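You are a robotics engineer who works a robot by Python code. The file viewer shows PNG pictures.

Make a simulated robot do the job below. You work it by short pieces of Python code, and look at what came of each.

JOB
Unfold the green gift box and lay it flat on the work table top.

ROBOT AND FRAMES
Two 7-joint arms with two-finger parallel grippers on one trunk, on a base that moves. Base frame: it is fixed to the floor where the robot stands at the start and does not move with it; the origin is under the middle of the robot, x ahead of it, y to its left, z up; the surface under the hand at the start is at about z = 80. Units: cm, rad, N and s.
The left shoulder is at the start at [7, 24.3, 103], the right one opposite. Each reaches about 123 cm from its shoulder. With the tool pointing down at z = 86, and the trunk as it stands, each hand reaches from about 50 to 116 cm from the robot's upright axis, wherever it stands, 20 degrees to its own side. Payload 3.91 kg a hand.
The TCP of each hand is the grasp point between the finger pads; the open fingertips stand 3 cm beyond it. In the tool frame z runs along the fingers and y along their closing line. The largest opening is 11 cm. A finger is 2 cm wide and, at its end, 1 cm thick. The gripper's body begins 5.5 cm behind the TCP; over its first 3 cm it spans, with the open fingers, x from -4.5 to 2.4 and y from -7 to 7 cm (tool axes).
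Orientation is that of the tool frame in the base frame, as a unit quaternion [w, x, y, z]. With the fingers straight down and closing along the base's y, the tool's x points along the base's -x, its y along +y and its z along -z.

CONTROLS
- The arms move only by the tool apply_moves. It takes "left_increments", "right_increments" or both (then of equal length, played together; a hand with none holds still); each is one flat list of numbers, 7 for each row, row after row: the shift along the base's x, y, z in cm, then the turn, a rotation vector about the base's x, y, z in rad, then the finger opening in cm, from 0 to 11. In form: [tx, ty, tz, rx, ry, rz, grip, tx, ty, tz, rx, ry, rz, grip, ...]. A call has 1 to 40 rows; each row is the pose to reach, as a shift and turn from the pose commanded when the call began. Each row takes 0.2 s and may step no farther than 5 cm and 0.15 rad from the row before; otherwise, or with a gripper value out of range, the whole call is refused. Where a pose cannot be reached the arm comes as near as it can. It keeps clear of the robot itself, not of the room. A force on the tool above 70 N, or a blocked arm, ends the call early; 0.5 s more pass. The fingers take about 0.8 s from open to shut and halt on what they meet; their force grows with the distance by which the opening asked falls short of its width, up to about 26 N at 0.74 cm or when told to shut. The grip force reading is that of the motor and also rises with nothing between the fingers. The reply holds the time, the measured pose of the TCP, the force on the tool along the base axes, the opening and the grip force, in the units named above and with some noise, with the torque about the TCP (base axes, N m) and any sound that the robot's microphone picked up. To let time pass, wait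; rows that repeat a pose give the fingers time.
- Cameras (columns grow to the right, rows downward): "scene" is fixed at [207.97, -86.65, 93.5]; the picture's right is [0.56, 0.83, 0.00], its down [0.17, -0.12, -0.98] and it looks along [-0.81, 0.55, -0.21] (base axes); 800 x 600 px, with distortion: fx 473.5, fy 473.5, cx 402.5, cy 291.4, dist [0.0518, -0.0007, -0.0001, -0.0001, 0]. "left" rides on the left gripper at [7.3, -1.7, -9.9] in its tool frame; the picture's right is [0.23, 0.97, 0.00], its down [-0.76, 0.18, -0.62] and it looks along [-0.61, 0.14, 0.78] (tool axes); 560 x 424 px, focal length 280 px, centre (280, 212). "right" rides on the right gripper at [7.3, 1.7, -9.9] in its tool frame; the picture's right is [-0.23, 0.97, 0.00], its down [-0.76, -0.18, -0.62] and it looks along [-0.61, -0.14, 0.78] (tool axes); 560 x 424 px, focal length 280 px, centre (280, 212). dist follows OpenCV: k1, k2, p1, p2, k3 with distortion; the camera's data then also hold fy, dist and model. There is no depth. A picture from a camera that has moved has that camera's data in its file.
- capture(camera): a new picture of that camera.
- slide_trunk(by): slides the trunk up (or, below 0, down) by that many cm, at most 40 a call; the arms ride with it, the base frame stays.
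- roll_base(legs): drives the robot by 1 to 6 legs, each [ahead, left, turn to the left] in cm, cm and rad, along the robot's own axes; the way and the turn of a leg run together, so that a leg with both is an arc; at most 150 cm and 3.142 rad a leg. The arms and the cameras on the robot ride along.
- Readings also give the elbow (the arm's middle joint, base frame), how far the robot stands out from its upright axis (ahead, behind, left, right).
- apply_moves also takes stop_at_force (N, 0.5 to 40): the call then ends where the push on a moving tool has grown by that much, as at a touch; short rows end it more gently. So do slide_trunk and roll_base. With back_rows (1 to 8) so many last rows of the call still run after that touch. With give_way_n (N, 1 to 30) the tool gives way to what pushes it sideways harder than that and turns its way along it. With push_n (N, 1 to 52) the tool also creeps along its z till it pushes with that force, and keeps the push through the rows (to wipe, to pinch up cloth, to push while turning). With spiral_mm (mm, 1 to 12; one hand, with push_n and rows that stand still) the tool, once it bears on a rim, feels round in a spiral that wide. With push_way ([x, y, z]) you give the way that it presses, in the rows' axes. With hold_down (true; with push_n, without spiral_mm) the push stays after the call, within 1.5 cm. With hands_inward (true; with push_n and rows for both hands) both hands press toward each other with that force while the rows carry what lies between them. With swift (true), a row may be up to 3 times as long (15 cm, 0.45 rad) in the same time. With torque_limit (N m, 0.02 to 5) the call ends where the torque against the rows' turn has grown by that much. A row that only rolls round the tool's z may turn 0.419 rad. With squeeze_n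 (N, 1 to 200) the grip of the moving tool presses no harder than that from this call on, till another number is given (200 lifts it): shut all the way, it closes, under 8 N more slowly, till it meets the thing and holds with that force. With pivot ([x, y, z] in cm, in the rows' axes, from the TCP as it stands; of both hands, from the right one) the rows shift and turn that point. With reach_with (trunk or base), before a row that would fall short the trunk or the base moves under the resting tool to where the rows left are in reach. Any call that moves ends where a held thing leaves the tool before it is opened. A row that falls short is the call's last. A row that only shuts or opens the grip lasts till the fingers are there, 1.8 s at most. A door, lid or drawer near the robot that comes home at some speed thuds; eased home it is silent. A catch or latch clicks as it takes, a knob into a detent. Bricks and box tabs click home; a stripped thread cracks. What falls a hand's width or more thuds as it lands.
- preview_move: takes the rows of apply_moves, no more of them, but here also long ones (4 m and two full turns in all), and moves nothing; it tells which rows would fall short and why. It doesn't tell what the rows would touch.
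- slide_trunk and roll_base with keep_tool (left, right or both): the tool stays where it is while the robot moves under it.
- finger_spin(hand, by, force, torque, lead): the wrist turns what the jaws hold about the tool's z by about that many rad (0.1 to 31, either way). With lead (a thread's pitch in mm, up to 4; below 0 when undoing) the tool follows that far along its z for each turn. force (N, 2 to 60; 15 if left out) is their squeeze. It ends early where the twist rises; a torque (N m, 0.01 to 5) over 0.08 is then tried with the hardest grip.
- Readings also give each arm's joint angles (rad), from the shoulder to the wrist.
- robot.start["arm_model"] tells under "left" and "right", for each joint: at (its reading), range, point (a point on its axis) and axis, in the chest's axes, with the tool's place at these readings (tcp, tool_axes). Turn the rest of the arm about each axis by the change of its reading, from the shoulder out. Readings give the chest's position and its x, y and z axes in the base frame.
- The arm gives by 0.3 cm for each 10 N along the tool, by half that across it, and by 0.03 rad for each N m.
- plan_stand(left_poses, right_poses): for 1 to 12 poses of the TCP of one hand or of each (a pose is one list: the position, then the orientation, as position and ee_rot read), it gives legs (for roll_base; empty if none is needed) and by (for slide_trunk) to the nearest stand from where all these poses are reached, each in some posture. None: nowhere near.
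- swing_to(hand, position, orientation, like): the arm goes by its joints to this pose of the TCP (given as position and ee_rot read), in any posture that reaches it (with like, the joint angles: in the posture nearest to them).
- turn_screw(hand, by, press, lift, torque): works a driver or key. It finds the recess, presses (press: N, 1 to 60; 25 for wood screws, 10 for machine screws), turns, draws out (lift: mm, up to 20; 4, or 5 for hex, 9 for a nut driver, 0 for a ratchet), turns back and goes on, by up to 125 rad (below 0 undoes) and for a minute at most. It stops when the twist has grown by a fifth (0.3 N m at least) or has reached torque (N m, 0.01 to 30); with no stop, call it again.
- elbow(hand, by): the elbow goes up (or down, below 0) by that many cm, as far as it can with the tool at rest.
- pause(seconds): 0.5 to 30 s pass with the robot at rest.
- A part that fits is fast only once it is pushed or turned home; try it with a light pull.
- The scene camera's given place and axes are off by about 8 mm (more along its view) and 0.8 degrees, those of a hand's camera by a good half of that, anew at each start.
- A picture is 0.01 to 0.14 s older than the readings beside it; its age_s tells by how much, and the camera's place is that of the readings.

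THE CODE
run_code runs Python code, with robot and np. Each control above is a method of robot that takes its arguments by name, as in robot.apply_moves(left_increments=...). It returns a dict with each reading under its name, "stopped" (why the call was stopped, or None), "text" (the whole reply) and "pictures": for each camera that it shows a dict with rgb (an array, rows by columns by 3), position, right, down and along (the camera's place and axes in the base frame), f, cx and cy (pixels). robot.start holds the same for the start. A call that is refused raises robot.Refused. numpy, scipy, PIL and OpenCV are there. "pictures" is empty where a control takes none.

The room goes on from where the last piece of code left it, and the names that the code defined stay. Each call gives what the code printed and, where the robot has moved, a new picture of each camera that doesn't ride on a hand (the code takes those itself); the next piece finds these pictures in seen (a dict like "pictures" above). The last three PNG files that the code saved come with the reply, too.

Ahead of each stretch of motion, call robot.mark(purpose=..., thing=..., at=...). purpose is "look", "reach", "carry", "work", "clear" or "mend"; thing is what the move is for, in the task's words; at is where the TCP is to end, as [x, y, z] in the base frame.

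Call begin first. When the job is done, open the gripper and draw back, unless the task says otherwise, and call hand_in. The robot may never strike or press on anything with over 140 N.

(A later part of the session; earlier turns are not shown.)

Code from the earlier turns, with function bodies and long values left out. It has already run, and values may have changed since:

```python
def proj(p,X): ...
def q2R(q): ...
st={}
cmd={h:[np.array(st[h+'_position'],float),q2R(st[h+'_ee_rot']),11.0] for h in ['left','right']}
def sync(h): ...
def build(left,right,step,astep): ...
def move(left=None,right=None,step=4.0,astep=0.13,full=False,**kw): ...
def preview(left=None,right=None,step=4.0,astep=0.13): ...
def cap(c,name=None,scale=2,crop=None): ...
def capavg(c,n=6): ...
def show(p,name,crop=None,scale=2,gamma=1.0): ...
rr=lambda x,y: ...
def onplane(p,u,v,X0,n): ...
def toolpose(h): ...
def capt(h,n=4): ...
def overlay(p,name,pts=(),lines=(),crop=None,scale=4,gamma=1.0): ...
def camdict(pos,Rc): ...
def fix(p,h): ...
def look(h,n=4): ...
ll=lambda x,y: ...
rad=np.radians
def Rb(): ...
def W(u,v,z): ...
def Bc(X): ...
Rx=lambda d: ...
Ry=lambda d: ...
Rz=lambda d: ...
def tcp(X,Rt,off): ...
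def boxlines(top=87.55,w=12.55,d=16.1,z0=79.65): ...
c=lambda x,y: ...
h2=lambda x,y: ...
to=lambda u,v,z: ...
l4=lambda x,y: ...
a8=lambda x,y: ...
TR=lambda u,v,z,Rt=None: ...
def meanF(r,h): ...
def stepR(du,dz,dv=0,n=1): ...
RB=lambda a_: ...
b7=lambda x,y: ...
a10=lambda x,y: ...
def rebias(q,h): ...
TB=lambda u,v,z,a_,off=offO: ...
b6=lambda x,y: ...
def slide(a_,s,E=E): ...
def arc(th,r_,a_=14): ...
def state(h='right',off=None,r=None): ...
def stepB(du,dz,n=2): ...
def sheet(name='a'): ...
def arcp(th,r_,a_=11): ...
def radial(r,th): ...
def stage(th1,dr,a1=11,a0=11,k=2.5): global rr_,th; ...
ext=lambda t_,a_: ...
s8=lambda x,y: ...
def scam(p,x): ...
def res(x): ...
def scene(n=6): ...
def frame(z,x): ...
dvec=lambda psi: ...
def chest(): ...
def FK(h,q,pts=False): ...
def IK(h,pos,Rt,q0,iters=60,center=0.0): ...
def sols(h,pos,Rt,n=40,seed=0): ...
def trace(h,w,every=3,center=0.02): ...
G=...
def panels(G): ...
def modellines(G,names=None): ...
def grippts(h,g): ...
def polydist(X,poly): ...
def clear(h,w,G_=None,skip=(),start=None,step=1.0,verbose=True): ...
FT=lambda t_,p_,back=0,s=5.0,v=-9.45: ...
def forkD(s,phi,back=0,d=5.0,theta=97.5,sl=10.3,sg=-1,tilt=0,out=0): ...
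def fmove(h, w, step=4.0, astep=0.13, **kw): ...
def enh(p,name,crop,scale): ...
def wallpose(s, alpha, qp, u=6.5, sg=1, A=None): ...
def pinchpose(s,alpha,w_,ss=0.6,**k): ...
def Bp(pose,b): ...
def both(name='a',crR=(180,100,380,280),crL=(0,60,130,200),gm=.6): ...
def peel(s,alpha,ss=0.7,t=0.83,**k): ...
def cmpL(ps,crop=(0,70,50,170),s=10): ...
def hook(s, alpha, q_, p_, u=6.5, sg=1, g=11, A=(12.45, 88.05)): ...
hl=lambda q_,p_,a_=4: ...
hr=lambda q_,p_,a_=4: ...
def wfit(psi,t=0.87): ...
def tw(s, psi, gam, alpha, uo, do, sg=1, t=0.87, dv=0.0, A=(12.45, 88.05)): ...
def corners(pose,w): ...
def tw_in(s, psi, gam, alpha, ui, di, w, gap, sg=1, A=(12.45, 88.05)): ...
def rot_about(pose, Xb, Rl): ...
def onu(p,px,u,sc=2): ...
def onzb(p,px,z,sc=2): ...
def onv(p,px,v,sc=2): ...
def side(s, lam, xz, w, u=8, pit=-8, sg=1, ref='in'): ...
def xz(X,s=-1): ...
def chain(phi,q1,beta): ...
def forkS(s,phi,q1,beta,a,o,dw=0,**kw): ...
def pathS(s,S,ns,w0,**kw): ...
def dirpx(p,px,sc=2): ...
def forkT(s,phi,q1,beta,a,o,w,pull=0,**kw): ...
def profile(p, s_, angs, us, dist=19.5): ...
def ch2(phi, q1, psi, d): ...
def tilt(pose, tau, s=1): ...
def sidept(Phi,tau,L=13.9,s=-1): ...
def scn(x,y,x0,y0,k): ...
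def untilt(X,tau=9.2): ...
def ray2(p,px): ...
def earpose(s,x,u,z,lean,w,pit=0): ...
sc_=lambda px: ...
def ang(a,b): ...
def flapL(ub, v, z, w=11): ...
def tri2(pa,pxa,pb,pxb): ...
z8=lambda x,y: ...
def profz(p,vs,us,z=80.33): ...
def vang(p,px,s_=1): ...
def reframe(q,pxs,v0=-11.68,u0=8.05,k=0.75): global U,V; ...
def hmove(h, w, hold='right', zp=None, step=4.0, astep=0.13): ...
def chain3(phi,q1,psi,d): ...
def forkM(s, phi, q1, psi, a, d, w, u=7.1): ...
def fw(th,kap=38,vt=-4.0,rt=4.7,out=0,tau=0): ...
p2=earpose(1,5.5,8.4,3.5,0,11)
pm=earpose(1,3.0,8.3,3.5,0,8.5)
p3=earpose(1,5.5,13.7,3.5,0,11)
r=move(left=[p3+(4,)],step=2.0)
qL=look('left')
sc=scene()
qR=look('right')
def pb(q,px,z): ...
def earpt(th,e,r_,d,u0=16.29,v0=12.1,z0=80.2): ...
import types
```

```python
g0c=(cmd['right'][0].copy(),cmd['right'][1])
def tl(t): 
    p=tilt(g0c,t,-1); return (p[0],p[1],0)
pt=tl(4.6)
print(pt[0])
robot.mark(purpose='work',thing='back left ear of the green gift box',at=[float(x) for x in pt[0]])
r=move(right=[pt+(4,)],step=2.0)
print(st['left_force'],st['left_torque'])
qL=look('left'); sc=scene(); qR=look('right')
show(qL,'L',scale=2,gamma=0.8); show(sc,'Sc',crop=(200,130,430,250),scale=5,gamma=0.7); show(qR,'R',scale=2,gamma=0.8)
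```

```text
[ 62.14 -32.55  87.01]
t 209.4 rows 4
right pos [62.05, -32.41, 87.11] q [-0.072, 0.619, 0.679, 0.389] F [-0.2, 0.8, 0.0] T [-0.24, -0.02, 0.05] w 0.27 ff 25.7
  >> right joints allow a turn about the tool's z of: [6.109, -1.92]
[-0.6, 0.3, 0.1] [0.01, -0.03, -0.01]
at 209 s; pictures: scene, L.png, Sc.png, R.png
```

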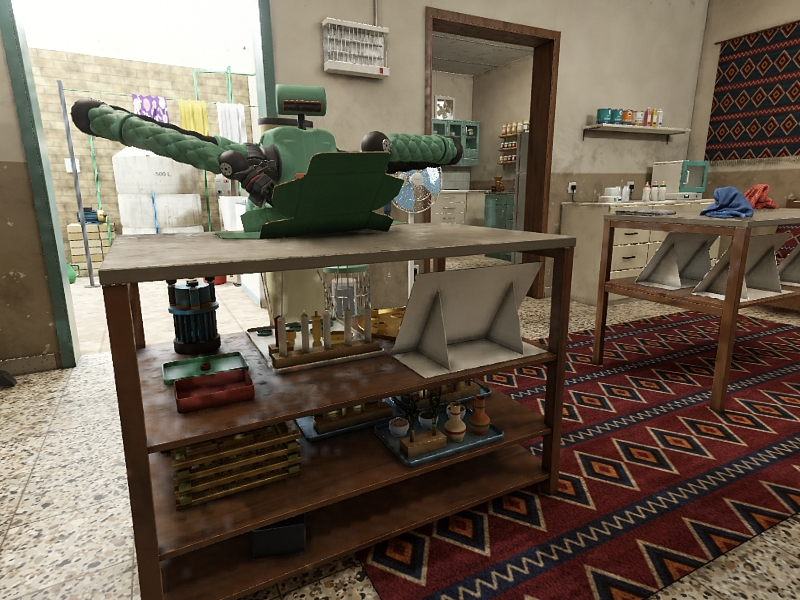

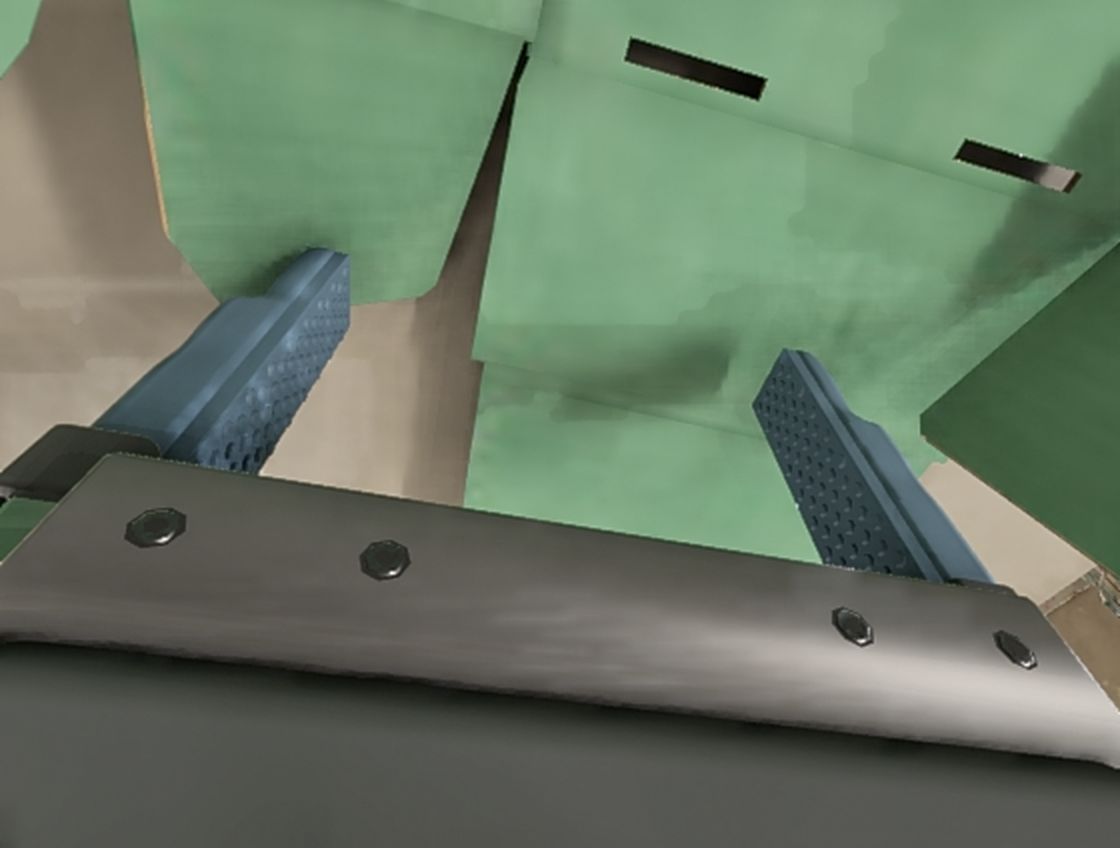

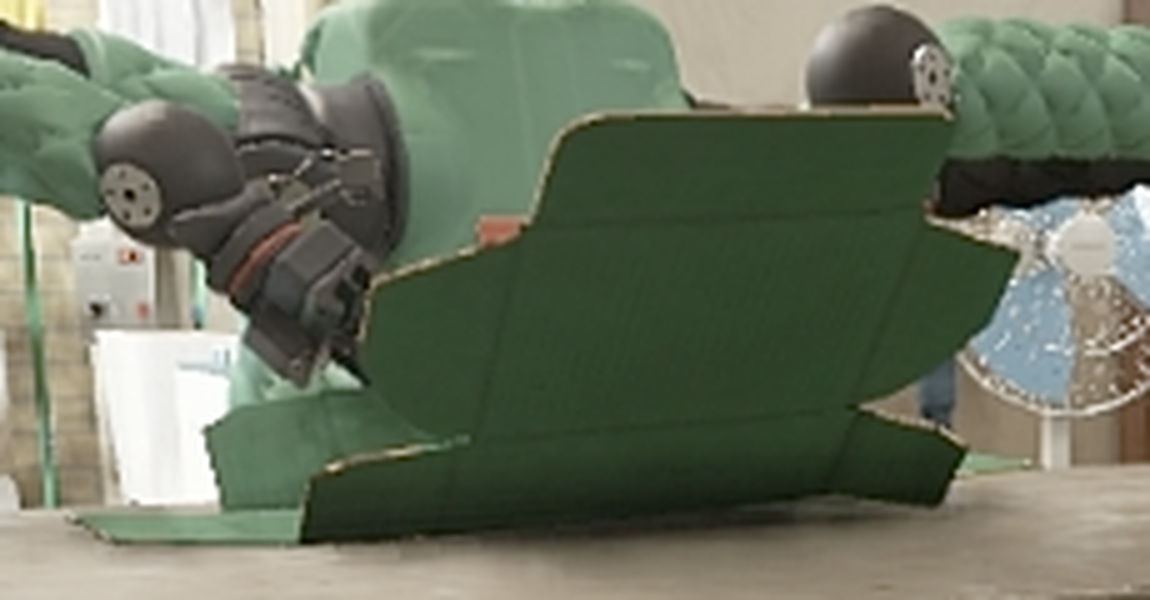

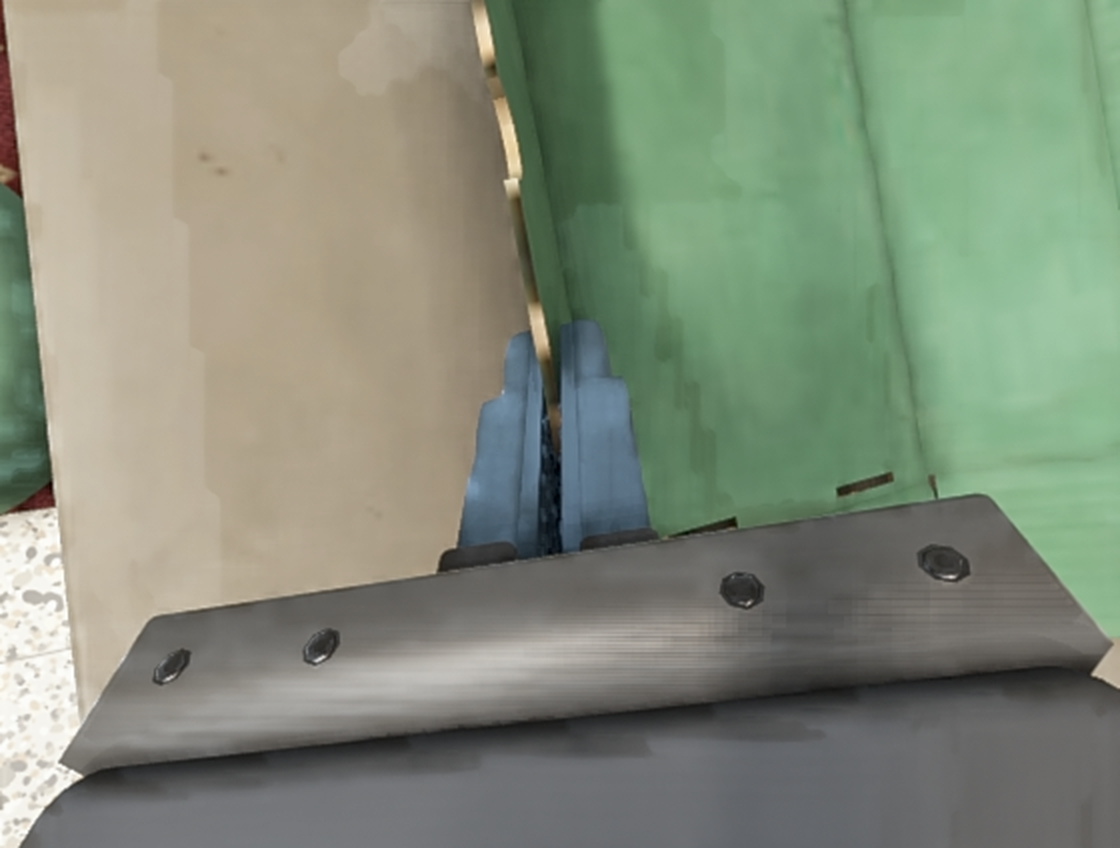

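```python
# slots in floor coordinates (u0=back crease 16)
def pj(q,Xb): return 2*np.array(proj(q,W(*Xb)))
print(pj(qL,(14.5,11.6,80.32)))
for z in [80.32,81,81.5,82,82.3]:
    a=[pb(qL,px,z) for px in [(629,38),(767,79),(964,140),(1082,174)]]
    print(z,a,np.linalg.norm(a[0]-a[3]))
print('ref',np.linalg.norm(np.array([14.52,11.61])-[3.03,11.85]))
show(qL,'L',crop=(40,0,320,200),scale=4,gamma=0.8)
```

```text
[[604.46  31.54]]
80.32 [array([13.93, 11.57, 80.32]), array([10.39, 11.58, 80.32]), array([ 4.82, 11.64, 80.32]), array([ 1.2 , 11.62, 80.32])] 12.7300981928656
81 [array([14.  , 11.54, 81.  ]), array([10.61, 11.55, 81.  ]), array([ 5.28, 11.6 , 81.  ]), array([ 1.82, 11.59, 81.  ])] 12.18010262682544
81.5 [array([14.05, 11.51, 81.5 ]), array([10.78, 11.52, 81.5 ]), array([ 5.61, 11.58, 81.5 ]), array([ 2.27, 11.56, 81.5 ])] 11.780106111576416
82 [array([14.11, 11.49, 82.  ]), array([10.94, 11.5 , 82.  ]), array([ 5.95, 11.55, 82.  ]), array([ 2.72, 11.54, 82.  ])] 11.390109744861986
82.3 [array([14.14, 11.48, 82.3 ]), array([11.04, 11.48, 82.3 ]), array([ 6.15, 11.53, 82.3 ]), array([ 2.98, 11.52, 82.3 ])] 11.160071684357588
ref 11.492506254077046
at 209 s; pictures: L.png
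```

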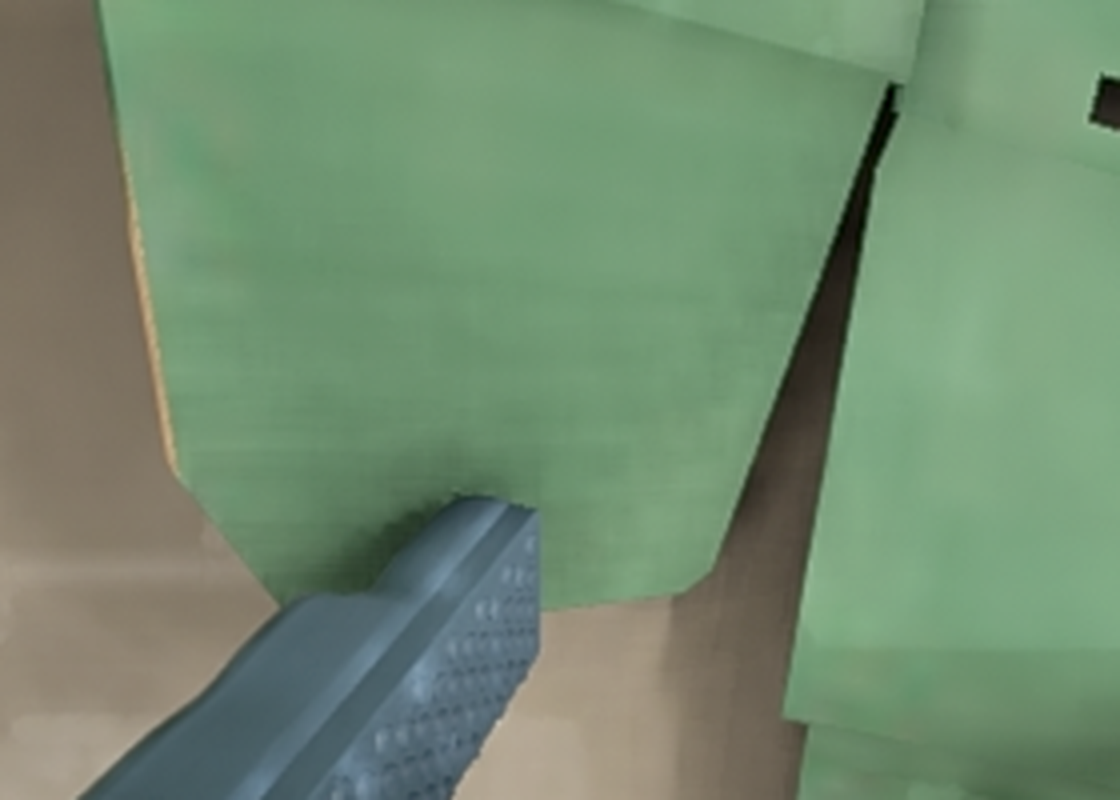

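```python
tau_=3.6
Rt=Rx(tau_)
P0=onzb(qL,(526,43),82.05); print(P0)
# wall lean from ear crease line in picture: passes (526,43) and (385,0)
def linedist(q,A,B,px):
    a=pj(q,A).ravel(); b=pj(q,B).ravel(); d=(b-a)/np.linalg.norm(b-a); e=np.array(px)-a
    return d[0]*e[1]-d[1]*e[0]
for th in [36,40,44]:
    up=Rt.apply([np.sin(rad(th)),0,np.cos(rad(th))]); nin=Rt.apply([-np.cos(rad(th)),0,np.sin(rad(th))]); vv=Rt.apply([0,1,0])
    print(th,'crease',linedist(qL,P0,P0+3*up,(385,0)))
    for e in [-12,-15,-18,-21,-24]:
        d=np.cos(rad(e))*vv+np.sin(rad(e))*nin
        print('   ',e,round(linedist(qL,P0,P0+7*d,(436,286)),1),pj(qL,P0+6.8*d).round(0),(P0+7*d).round(2))
```

```text
[16.21 12.08 82.05]
36 crease 7.960905564642168
    -12 10.6 [[442. 302.]] [17.38 18.97 81.63]
    -15 0.9 [[434. 295.]] [17.67 18.89 81.41]
    -18 -9.1 [[426. 287.]] [17.96 18.8  81.2 ]
    -21 -19.4 [[418. 278.]] [18.24 18.69 80.99]
    -24 -30.0 [[411. 270.]] [18.51 18.57 80.78]
40 crease 7.1839630153272225
    -12 12.8 [[445. 302.]] [17.32 18.97 81.55]
    -15 3.6 [[437. 294.]] [17.59 18.9  81.31]
    -18 -5.9 [[430. 286.]] [17.86 18.81 81.08]
    -21 -15.6 [[423. 277.]] [18.13 18.7  80.85]
    -24 -25.6 [[416. 269.]] [18.39 18.57 80.63]
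44 crease 6.518016634755114
    -12 15.1 [[447. 301.]] [17.25 18.97 81.47]
    -15 6.5 [[440. 293.]] [17.51 18.91 81.22]
    -18 -2.4 [[434. 285.]] [17.76 18.82 80.97]
    -21 -11.5 [[427. 277.]] [18.01 18.71 80.72]
    -24 -20.9 [[421. 268.]] [18.25 18.58 80.48]
at 209 s; pictures: none, as the robot has not moved
```

```python
p4=earpose(1,5.5,3.7,5.0,0,11)
robot.mark(purpose='work',thing='front left ear of the green gift box',at=[float(x) for x in p4[0]])
r=move(left=[earpose(1,5.5,7.5,4.8,0,11)+(2,),p4+(3,)],step=3.2)
print(st['right_force'],st['right_torque'])
qL=look('left'); sc=scene(); qR=look('right')
show(qL,'L',scale=2,gamma=0.8); show(sc,'Sc',crop=(200,130,430,250),scale=5,gamma=0.7); show(qR,'R',scale=2,gamma=0.8)
```

```text
t 210.8 rows 5
left pos [69.8, -8.2, 88.33] q [0.003, -0.693, 0.721, 0.0] F [-0.3, 0.6, -0.2] T [0.01, -0.02, 0.03] w 10.98 ff 0.0
  >> left joints allow a turn about the tool's z of: [2.793, -3.142]
[-0.5, -0.3, -0.2] [-0.15, 0.04, 0.12]
at 211 s; pictures: scene, L.png, Sc.png, R.png
```

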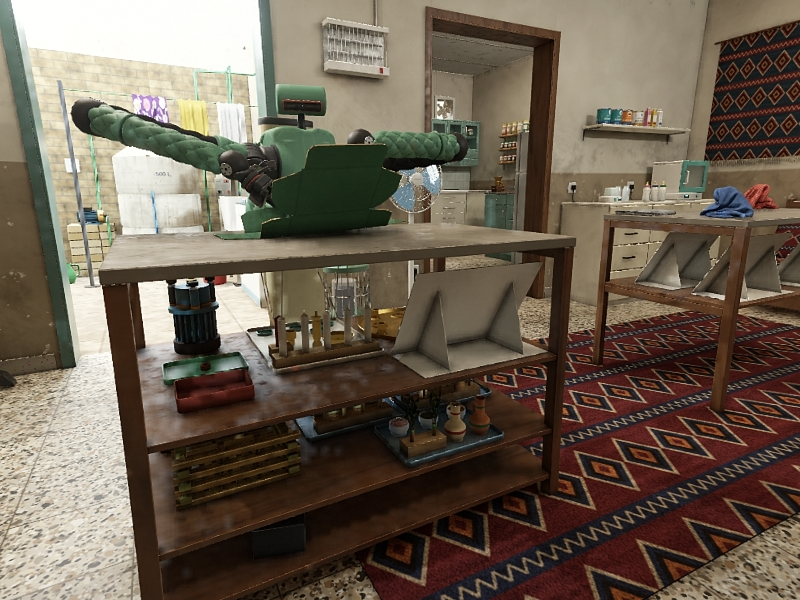

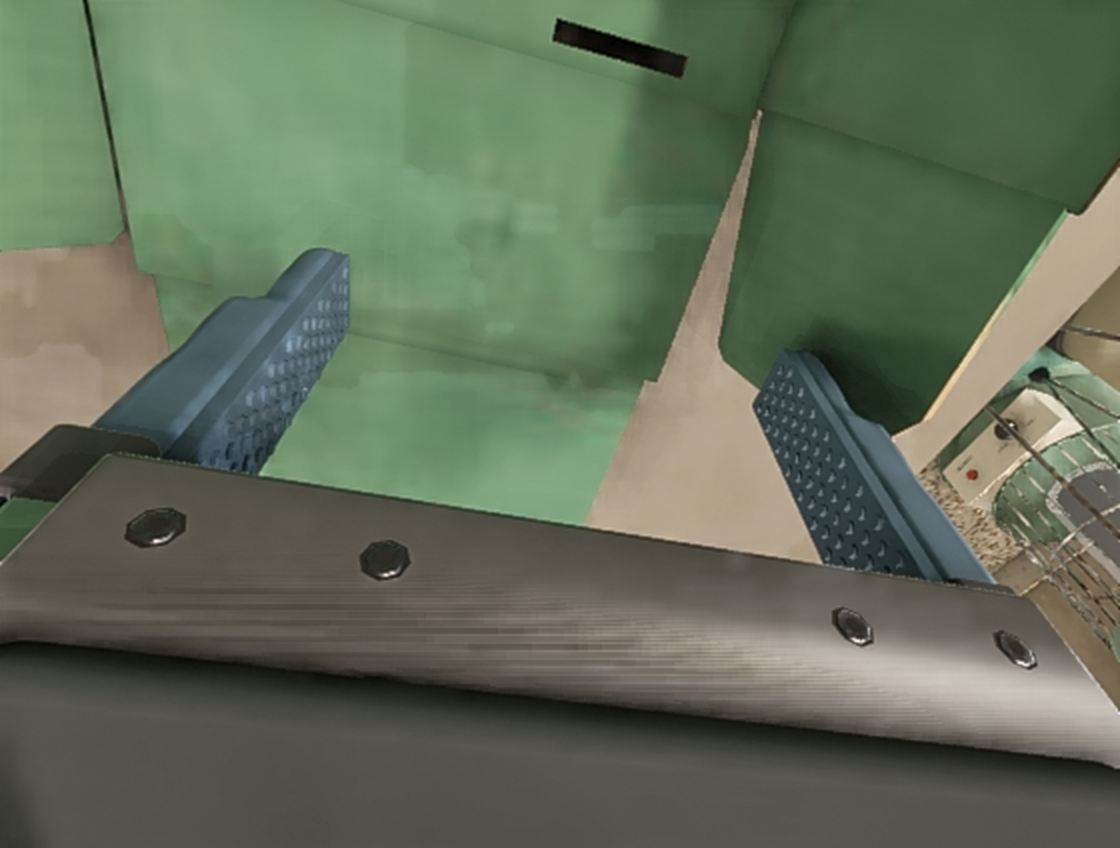

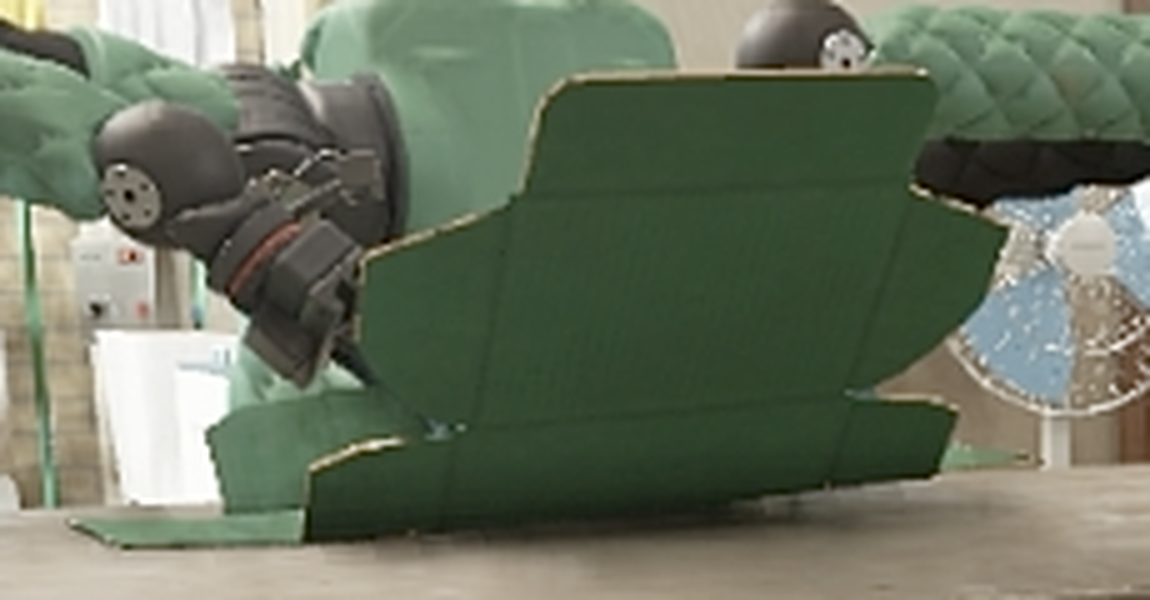

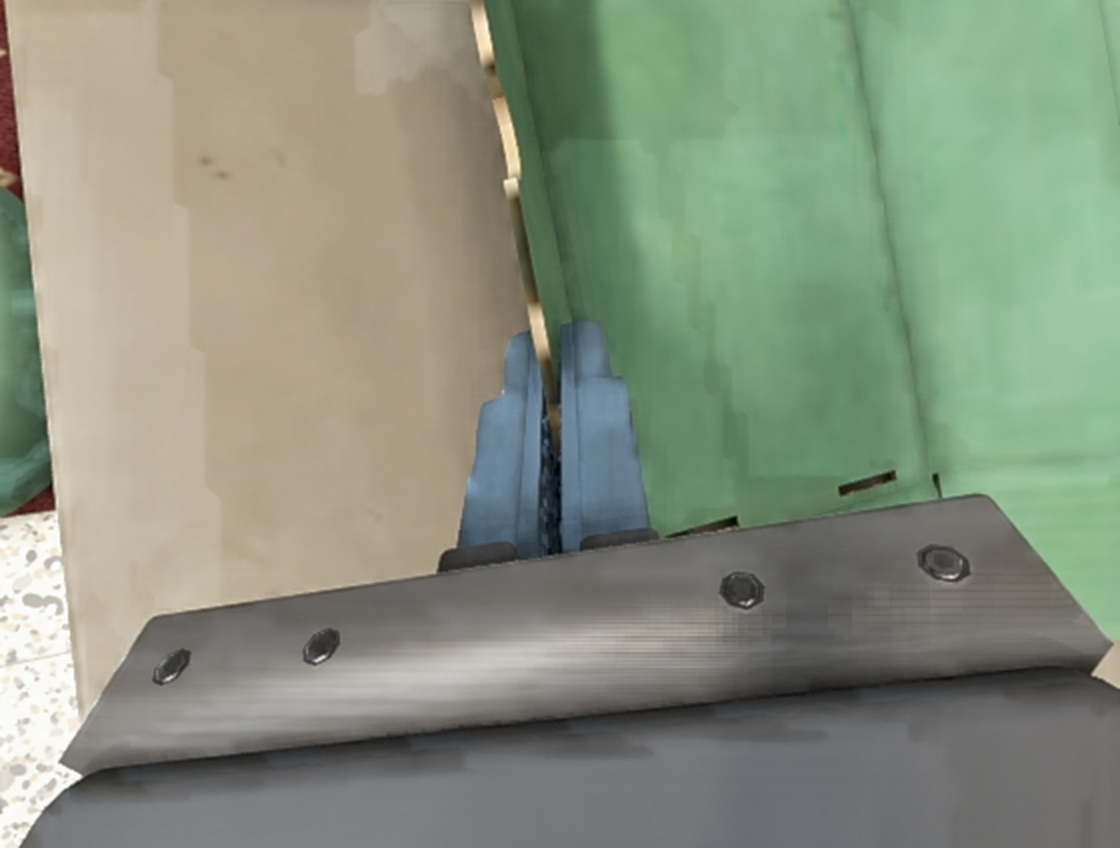

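```python
for z in [81.5,82,82.3]:
    a=[pb(qL,px,z) for px in [(557,19),(688,57),(763,111),(657,383),(137,271)]]
    print(z,a,np.linalg.norm(a[0]-a[1]))
Rt=Rx(3.8)
P0=onzb(qL,(763,112),82.2); print(P0)
for th in [24,27,30]:
    up=Rt.apply([-np.sin(rad(th)),0,np.cos(rad(th))]); nin=Rt.apply([np.cos(rad(th)),0,np.sin(rad(th))]); vv=Rt.apply([0,1,0])
    print(th,'crease',linedist(qL,P0,P0+3*up,(1068,212)),pj(qL,P0+7.1*up))
    for e in [-9,-12,-15,-18,-21]:
        d=np.cos(rad(e))*vv+np.sin(rad(e))*nin
        print('   ',e,round(linedist(qL,P0,P0+7*d,(721,350)),1),pj(qL,P0+6.8*d).round(0),(P0+7*d).round(2))
```

```text
81.5 [array([ 5.56, 11.64, 81.5 ]), array([ 2.26, 11.63, 81.5 ]), array([-0.06, 12.28, 81.5 ]), array([-0.27, 20.99, 81.5 ]), array([16.77, 20.83, 81.5 ])] 3.3000151514803684
82 [array([ 5.56, 11.62, 82.  ]), array([ 2.36, 11.6 , 82.  ]), array([ 0.11, 12.23, 82.  ]), array([-0.09, 20.68, 82.  ]), array([16.43, 20.52, 82.  ])] 3.2000624993896603
82.3 [array([ 5.56, 11.6 , 82.3 ]), array([ 2.42, 11.59, 82.3 ]), array([ 0.21, 12.21, 82.3 ]), array([ 0.01, 20.5 , 82.3 ]), array([16.22, 20.34, 82.3 ])] 3.1400159235265033
[ 0.17 12.23 82.2 ]
24 crease 0.23862019077553498 [[1051.26  206.24]]
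    -9 -25.2 [[696. 347.]] [-0.83 19.16 82.21]
    -12 -17.0 [[705. 346.]] [-1.16 19.11 82.06]
    -15 -8.6 [[714. 343.]] [-1.49 19.03 81.91]
    -18 0.1 [[723. 341.]] [-1.81 18.94 81.76]
    -21 8.9 [[732. 338.]] [-2.12 18.82 81.62]
27 crease 1.193515116962999 [[1061.56  208.65]]
    -9 -26.4 [[695. 347.]] [-0.81 19.17 82.16]
    -12 -18.6 [[703. 345.]] [-1.13 19.11 81.99]
    -15 -10.6 [[712. 342.]] [-1.44 19.04 81.83]
    -18 -2.4 [[721. 339.]] [-1.76 18.94 81.66]
    -21 6.1 [[729. 336.]] [-2.07 18.83 81.5 ]
30 crease 2.055730927264719 [[1070.24  210.56]]
    -9 -27.7 [[693. 346.]] [-0.78 19.17 82.11]
    -12 -20.3 [[702. 343.]] [-1.09 19.12 81.93]
    -15 -12.7 [[710. 341.]] [-1.4  19.04 81.74]
    -18 -4.9 [[718. 338.]] [-1.7  18.95 81.56]
    -21 3.1 [[727. 334.]] [-2.   18.84 81.38]
at 211 s; pictures: none, as the robot has not moved
```

```python
G.update(earFL=-2,earBL=-2,back=53)
gl=tl(0.9); gl=(gl[0]+np.array([0,0,-0.3]),gl[1],0)
def bk(th,r_=4.3,v=3.0,dz=0,w=0):
    u=16.15+r_*np.sin(rad(th))-0.135*np.cos(rad(th))-0.9; z=80.2+r_*np.cos(rad(th))+0.135*np.sin(rad(th))+dz
    return earpose(1,v-12.3,u,z-80.2,0,w)
wL=[earpose(1,3.5,7.0,5.0,0,6.5)+(2,),earpose(1,-4.5,12.5,4.4,0,1.0)+(3,),bk(25)+(2,)]
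print(clear('left',wL,verbose=True) and '')
for th in [37,50,65,80,90]: print(th,bk(th)[0].round(2))
print(preview(left=wL+[bk(50),bk(70),bk(90)]))
```

```text
left {'back': (np.float64(0.56), 1.0, [-1.0, -1.0, 3.0]), 'lid': (np.float64(1.25), 1.0, [2.4, -7.0, -5.5]), 'earFL': (np.float64(0.79), 0.05, [1.0, 5.9, 3.0])}

37 [ 83.22 -23.65  86.72]
50 [ 83.94 -23.68  86.07]
65 [ 84.58 -23.71  85.14]
80 [ 84.95 -23.72  84.08]
90 [ 85.04 -23.72  83.34]
every row is in reach
{'stopped': None, 'text': 'every row is in reach', 'every row is in reach': '', 'pictures': {}}
at 211 s; pictures: scene
```

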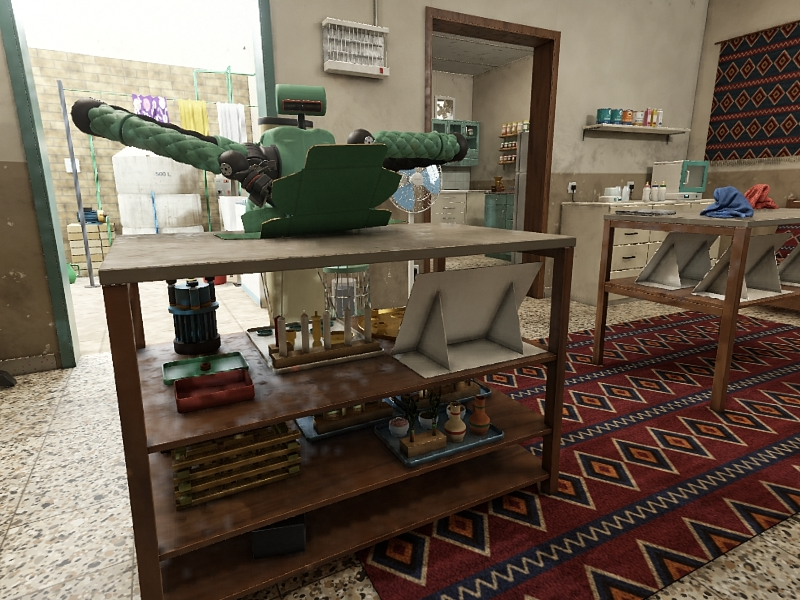

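```python
wL=[earpose(1,3.5,7.0,5.0,0,6.5)+(2,),earpose(1,-4.5,12.5,4.4,0,1.0)+(3,),bk(25,w=0)+(2,)]
robot.mark(purpose='reach',thing='back wall of the green gift box',at=[float(x) for x in wL[-1][0]])
r=move(left=wL,right=[gl+(5,)],step=4.0)
if not r['stopped']:
    pe=bk(90,dz=-0.3)
    robot.mark(purpose='work',thing='back wall and lid of the green gift box',at=[float(x) for x in pe[0]])
    r=move(left=[bk(t)+(1,) for t in [36,46,56,65,73,80,85,89]]+[pe+(2,)],step=4.0)
print(st['right_force'],st['right_torque'])
qL=look('left'); sc=scene(); qR=look('right')
show(qL,'L',scale=2,gamma=0.8); show(sc,'Sc',crop=(200,150,480,260),scale=4.5,gamma=0.7); show(qR,'R',scale=2,gamma=0.8)
```

```text
t 212.7 rows 7
left pos [82.41, -23.61, 87.16] q [0.003, -0.694, 0.72, 0.005] F [-0.3, 0.2, 0.5] T [-0.02, -0.05, 0.02] w 0.0 ff 19.4
right pos [62.31, -31.97, 86.55] q [-0.055, 0.62, 0.69, 0.369] F [0.4, -0.9, -0.1] T [0.12, -0.05, -0.13] w 0.27 ff 26.1
  >> left joints allow a turn about the tool's z of: [2.443, -3.84]
  >> right joints allow a turn about the tool's z of: [6.109, -1.92]
t 215.0 rows 10
left pos [84.87, -23.69, 83.36] q [0.003, -0.693, 0.721, 0.003] F [-1.5, 0.2, 3.2] T [-0.04, 0.05, -0.03] w 0.0 ff 19.2
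  >> left joints allow a turn about the tool's z of: [2.443, -3.491]
[-0.6, 0.3, 1.5] [0.34, -0.06, 0.11]
at 215 s; pictures: scene, L.png, Sc.png, R.png
```

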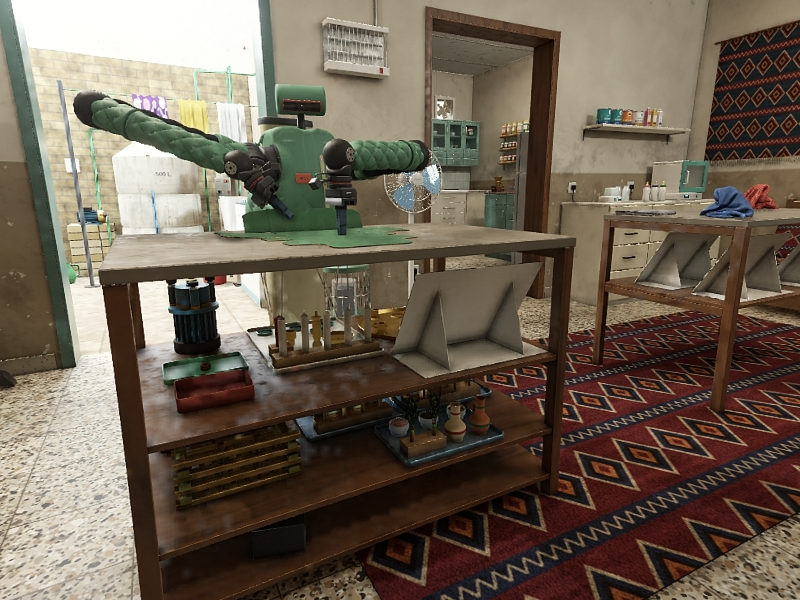

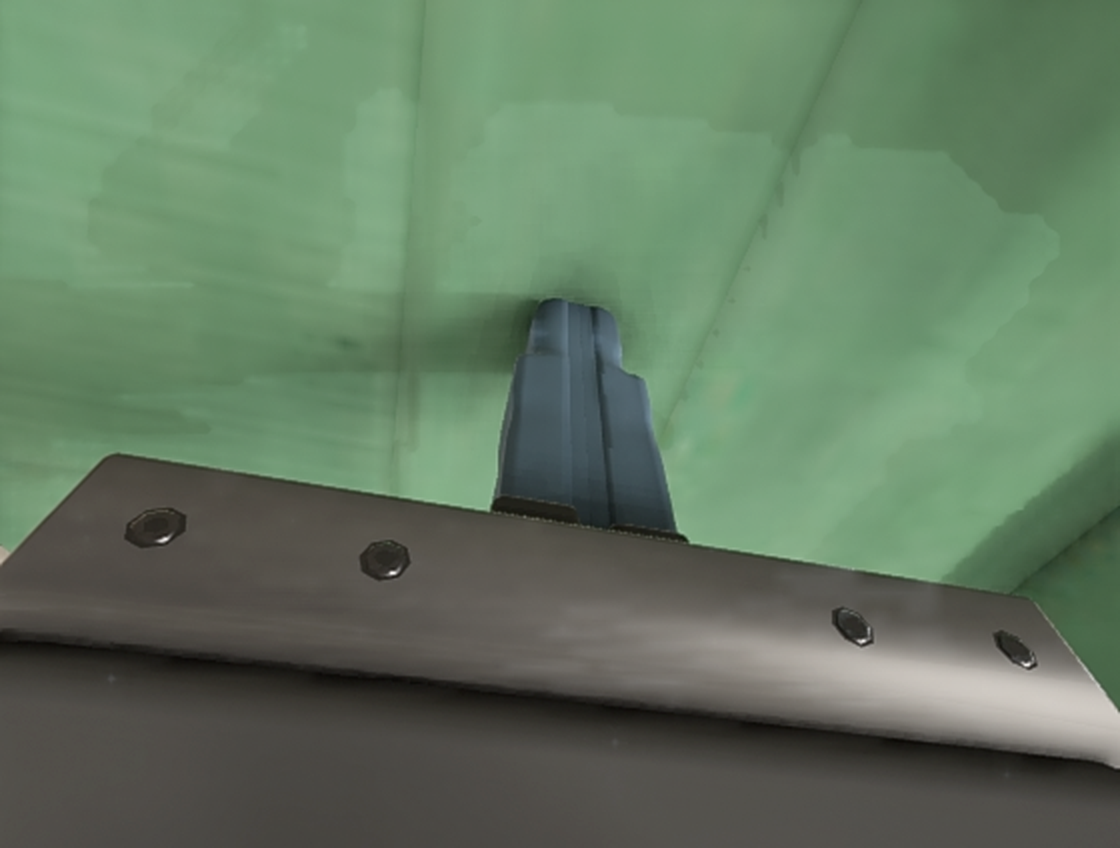

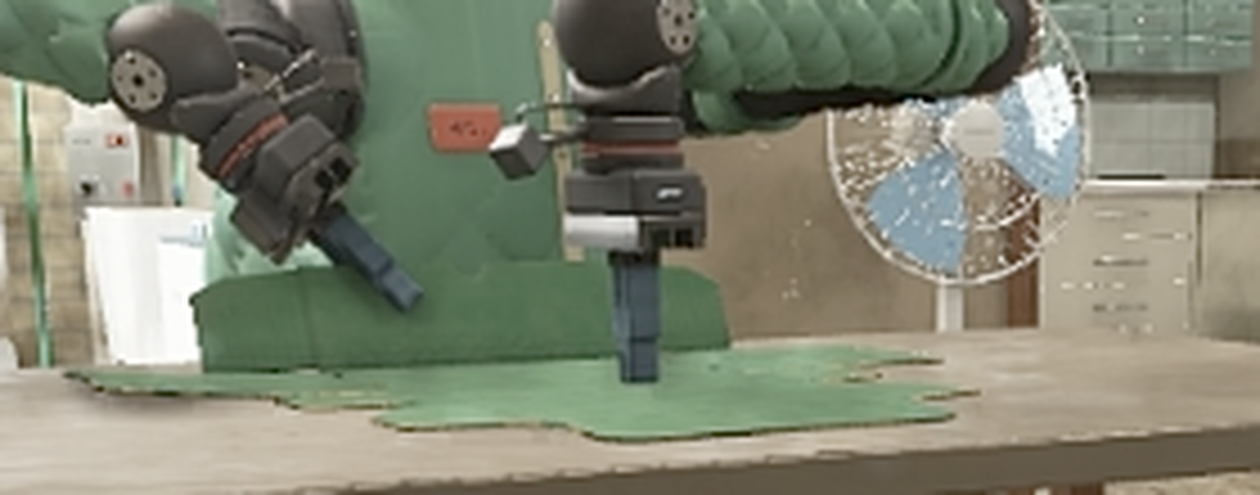

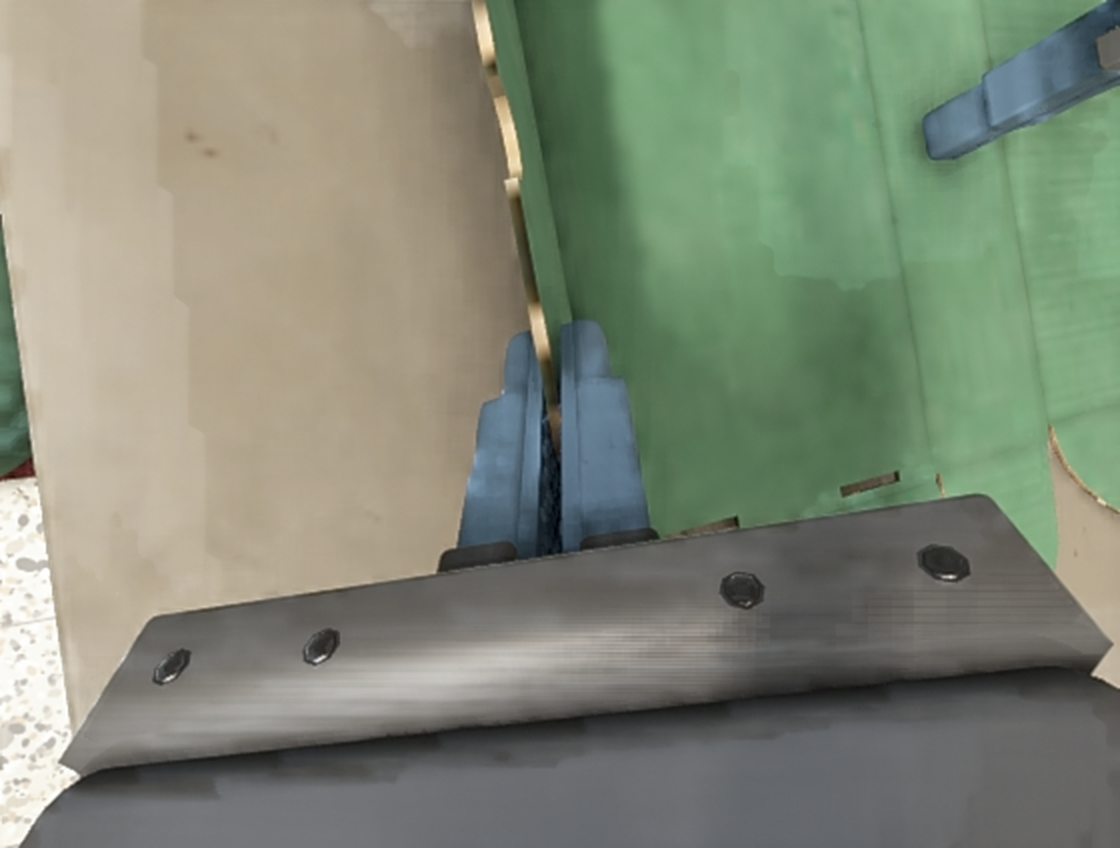

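```python
gl2=rot_about((cmd['right'][0],cmd['right'][1]),(0,12.45,80.05),Rx(0.6))
def fd(th,tau,w=0):
    p=rot_about(gl2[:2],(0.135,0,80.185),Ry(-(th-26)))
    p=rot_about(p[:2],(16.05,0,80.185),Ry(tau))
    return (p[0],p[1],w)
yb=Rb().inv().apply(gl2[1].apply([0,1,0])); print('normal',yb,np.degrees(np.arcsin(yb[2])))
Rm=q2R(st['right_ee_rot']); yb=Rb().inv().apply(Rm.apply([0,1,0])); print('meas normal',yb,np.degrees(np.arcsin(yb[2])))
G.update(back=0,lid=0,tuck=0,dustL=0,dustR=0)
fs=np.linspace(0,1,15)[1:]
wD=[fd(26+81.5*f,28*f)+(1,) for f in fs]
b=clear('right',wD,verbose=False); print(b['table'])
wB=[fd(100,24.5)+(1,),fd(92,21)+(1,),fd(85,17.5)+(1,),fd(82,16)+(1,)]
b=clear('right',wD+wB,verbose=False); print(b['table'])
print(wD[-1][0],wB[-1][0])
preview(right=wD+wB)
try: trace('right',wD+wB)
except Exception as e: print(e)
```

```text
normal [ 0.9  -0.01  0.44] 25.990424330208032
meas normal [ 0.9  -0.    0.44] 26.173736777502718
(np.float64(2.02), 1.0, [-4.5, -7.0, -5.5])
(np.float64(1.34), 1.0, [-4.5, -7.0, -5.5])
[ 60.5  -32.11  88.7 ] [ 59.68 -32.07  87.14]
every row is in reach
0 [-0.57  1.87  0.37  2.28 -1.37  0.45 -0.96] 0.0 [ 19. -76. 115.]
3 [-0.5   1.79  0.3   2.35 -1.73  0.37 -0.78] 0.0 [ 16. -77. 113.]
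6 [-0.54  1.67  0.35  2.4  -2.12  0.35 -0.62] 0.0 [ 13. -78. 107.]
9 [-0.66  1.61  0.44  2.42 -2.59  0.3  -0.35] 0.0 [ 12. -78. 104.]
12 [-1.07  1.59  0.79  2.44 -2.86  0.29  0.16] 15.35 [ 11. -78. 102.]
15 [-1.09  1.58  0.82  2.43 -2.86  0.28 -0.05] 5.64 [ 11. -78. 102.]
17 [-0.92  1.59  0.66  2.43 -2.75  0.29 -0.25] 0.0 [ 11. -78. 103.]
at 215 s; pictures: scene
```

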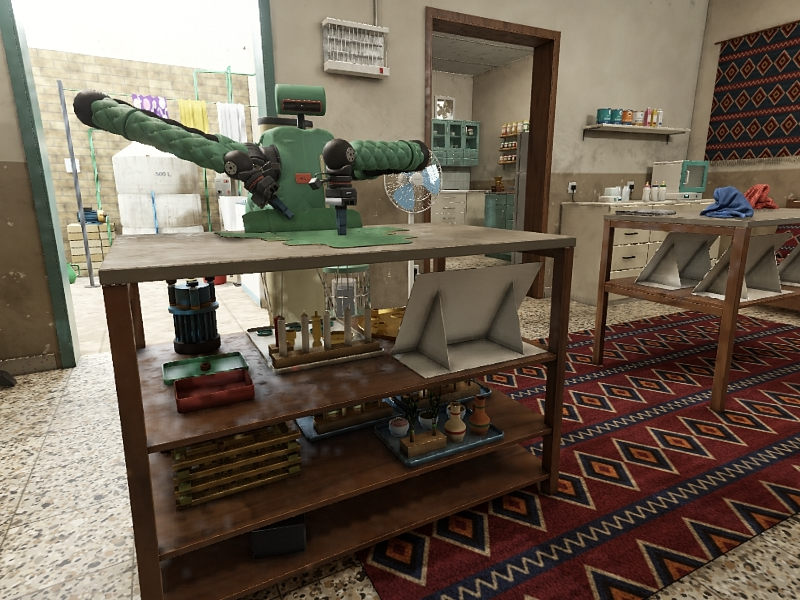

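```python
ph=cmd['left'][0].copy(); ph[2]=82.8
robot.mark(purpose='work',thing='front wall of the green gift box',at=[float(x) for x in wD[-1][0]])
r=move(right=wD,left=[(ph,None,0,1)],step=4.0)
print(st['right_joint angles'])
Rm=q2R(st['right_ee_rot']); yb=Rb().inv().apply(Rm.apply([0,1,0])); print('meas normal',yb,np.degrees(np.arcsin(yb[2])), np.degrees((Rm*wD[-1][1].inv()).magnitude()))
qL=look('left'); sc=scene(); qR=look('right')
show(qL,'L',scale=2,gamma=0.8); show(sc,'Sc',crop=(190,150,470,260),scale=4.5,gamma=0.7); show(qR,'R',scale=2,gamma=0.8)
```

```text
t 219.9 rows 14
left pos [85.07, -23.66, 83.33] q [0.004, -0.695, 0.719, -0.001] F [3.2, -1.0, 7.8] T [-0.07, -0.07, 0.02] w 0.0 ff 19.5
right pos [60.34, -32.14, 88.88] q [0.271, 0.39, 0.649, 0.595] F [-3.5, -2.5, 0.8] T [-0.35, 0.15, 0.21] w 0.27 ff 25.6
  >> left joints allow a turn about the tool's z of: [2.443, -3.491]
  >> right joints allow a turn about the tool's z of: [5.76, -1.396]
[-0.494, 1.936, 0.019, 2.403, -0.949, -0.536, -2.093]
meas normal [ 0.18 -0.    0.98] 79.40023014041648 0.44874643954485843
at 220 s; pictures: scene, L.png, Sc.png, R.png
```

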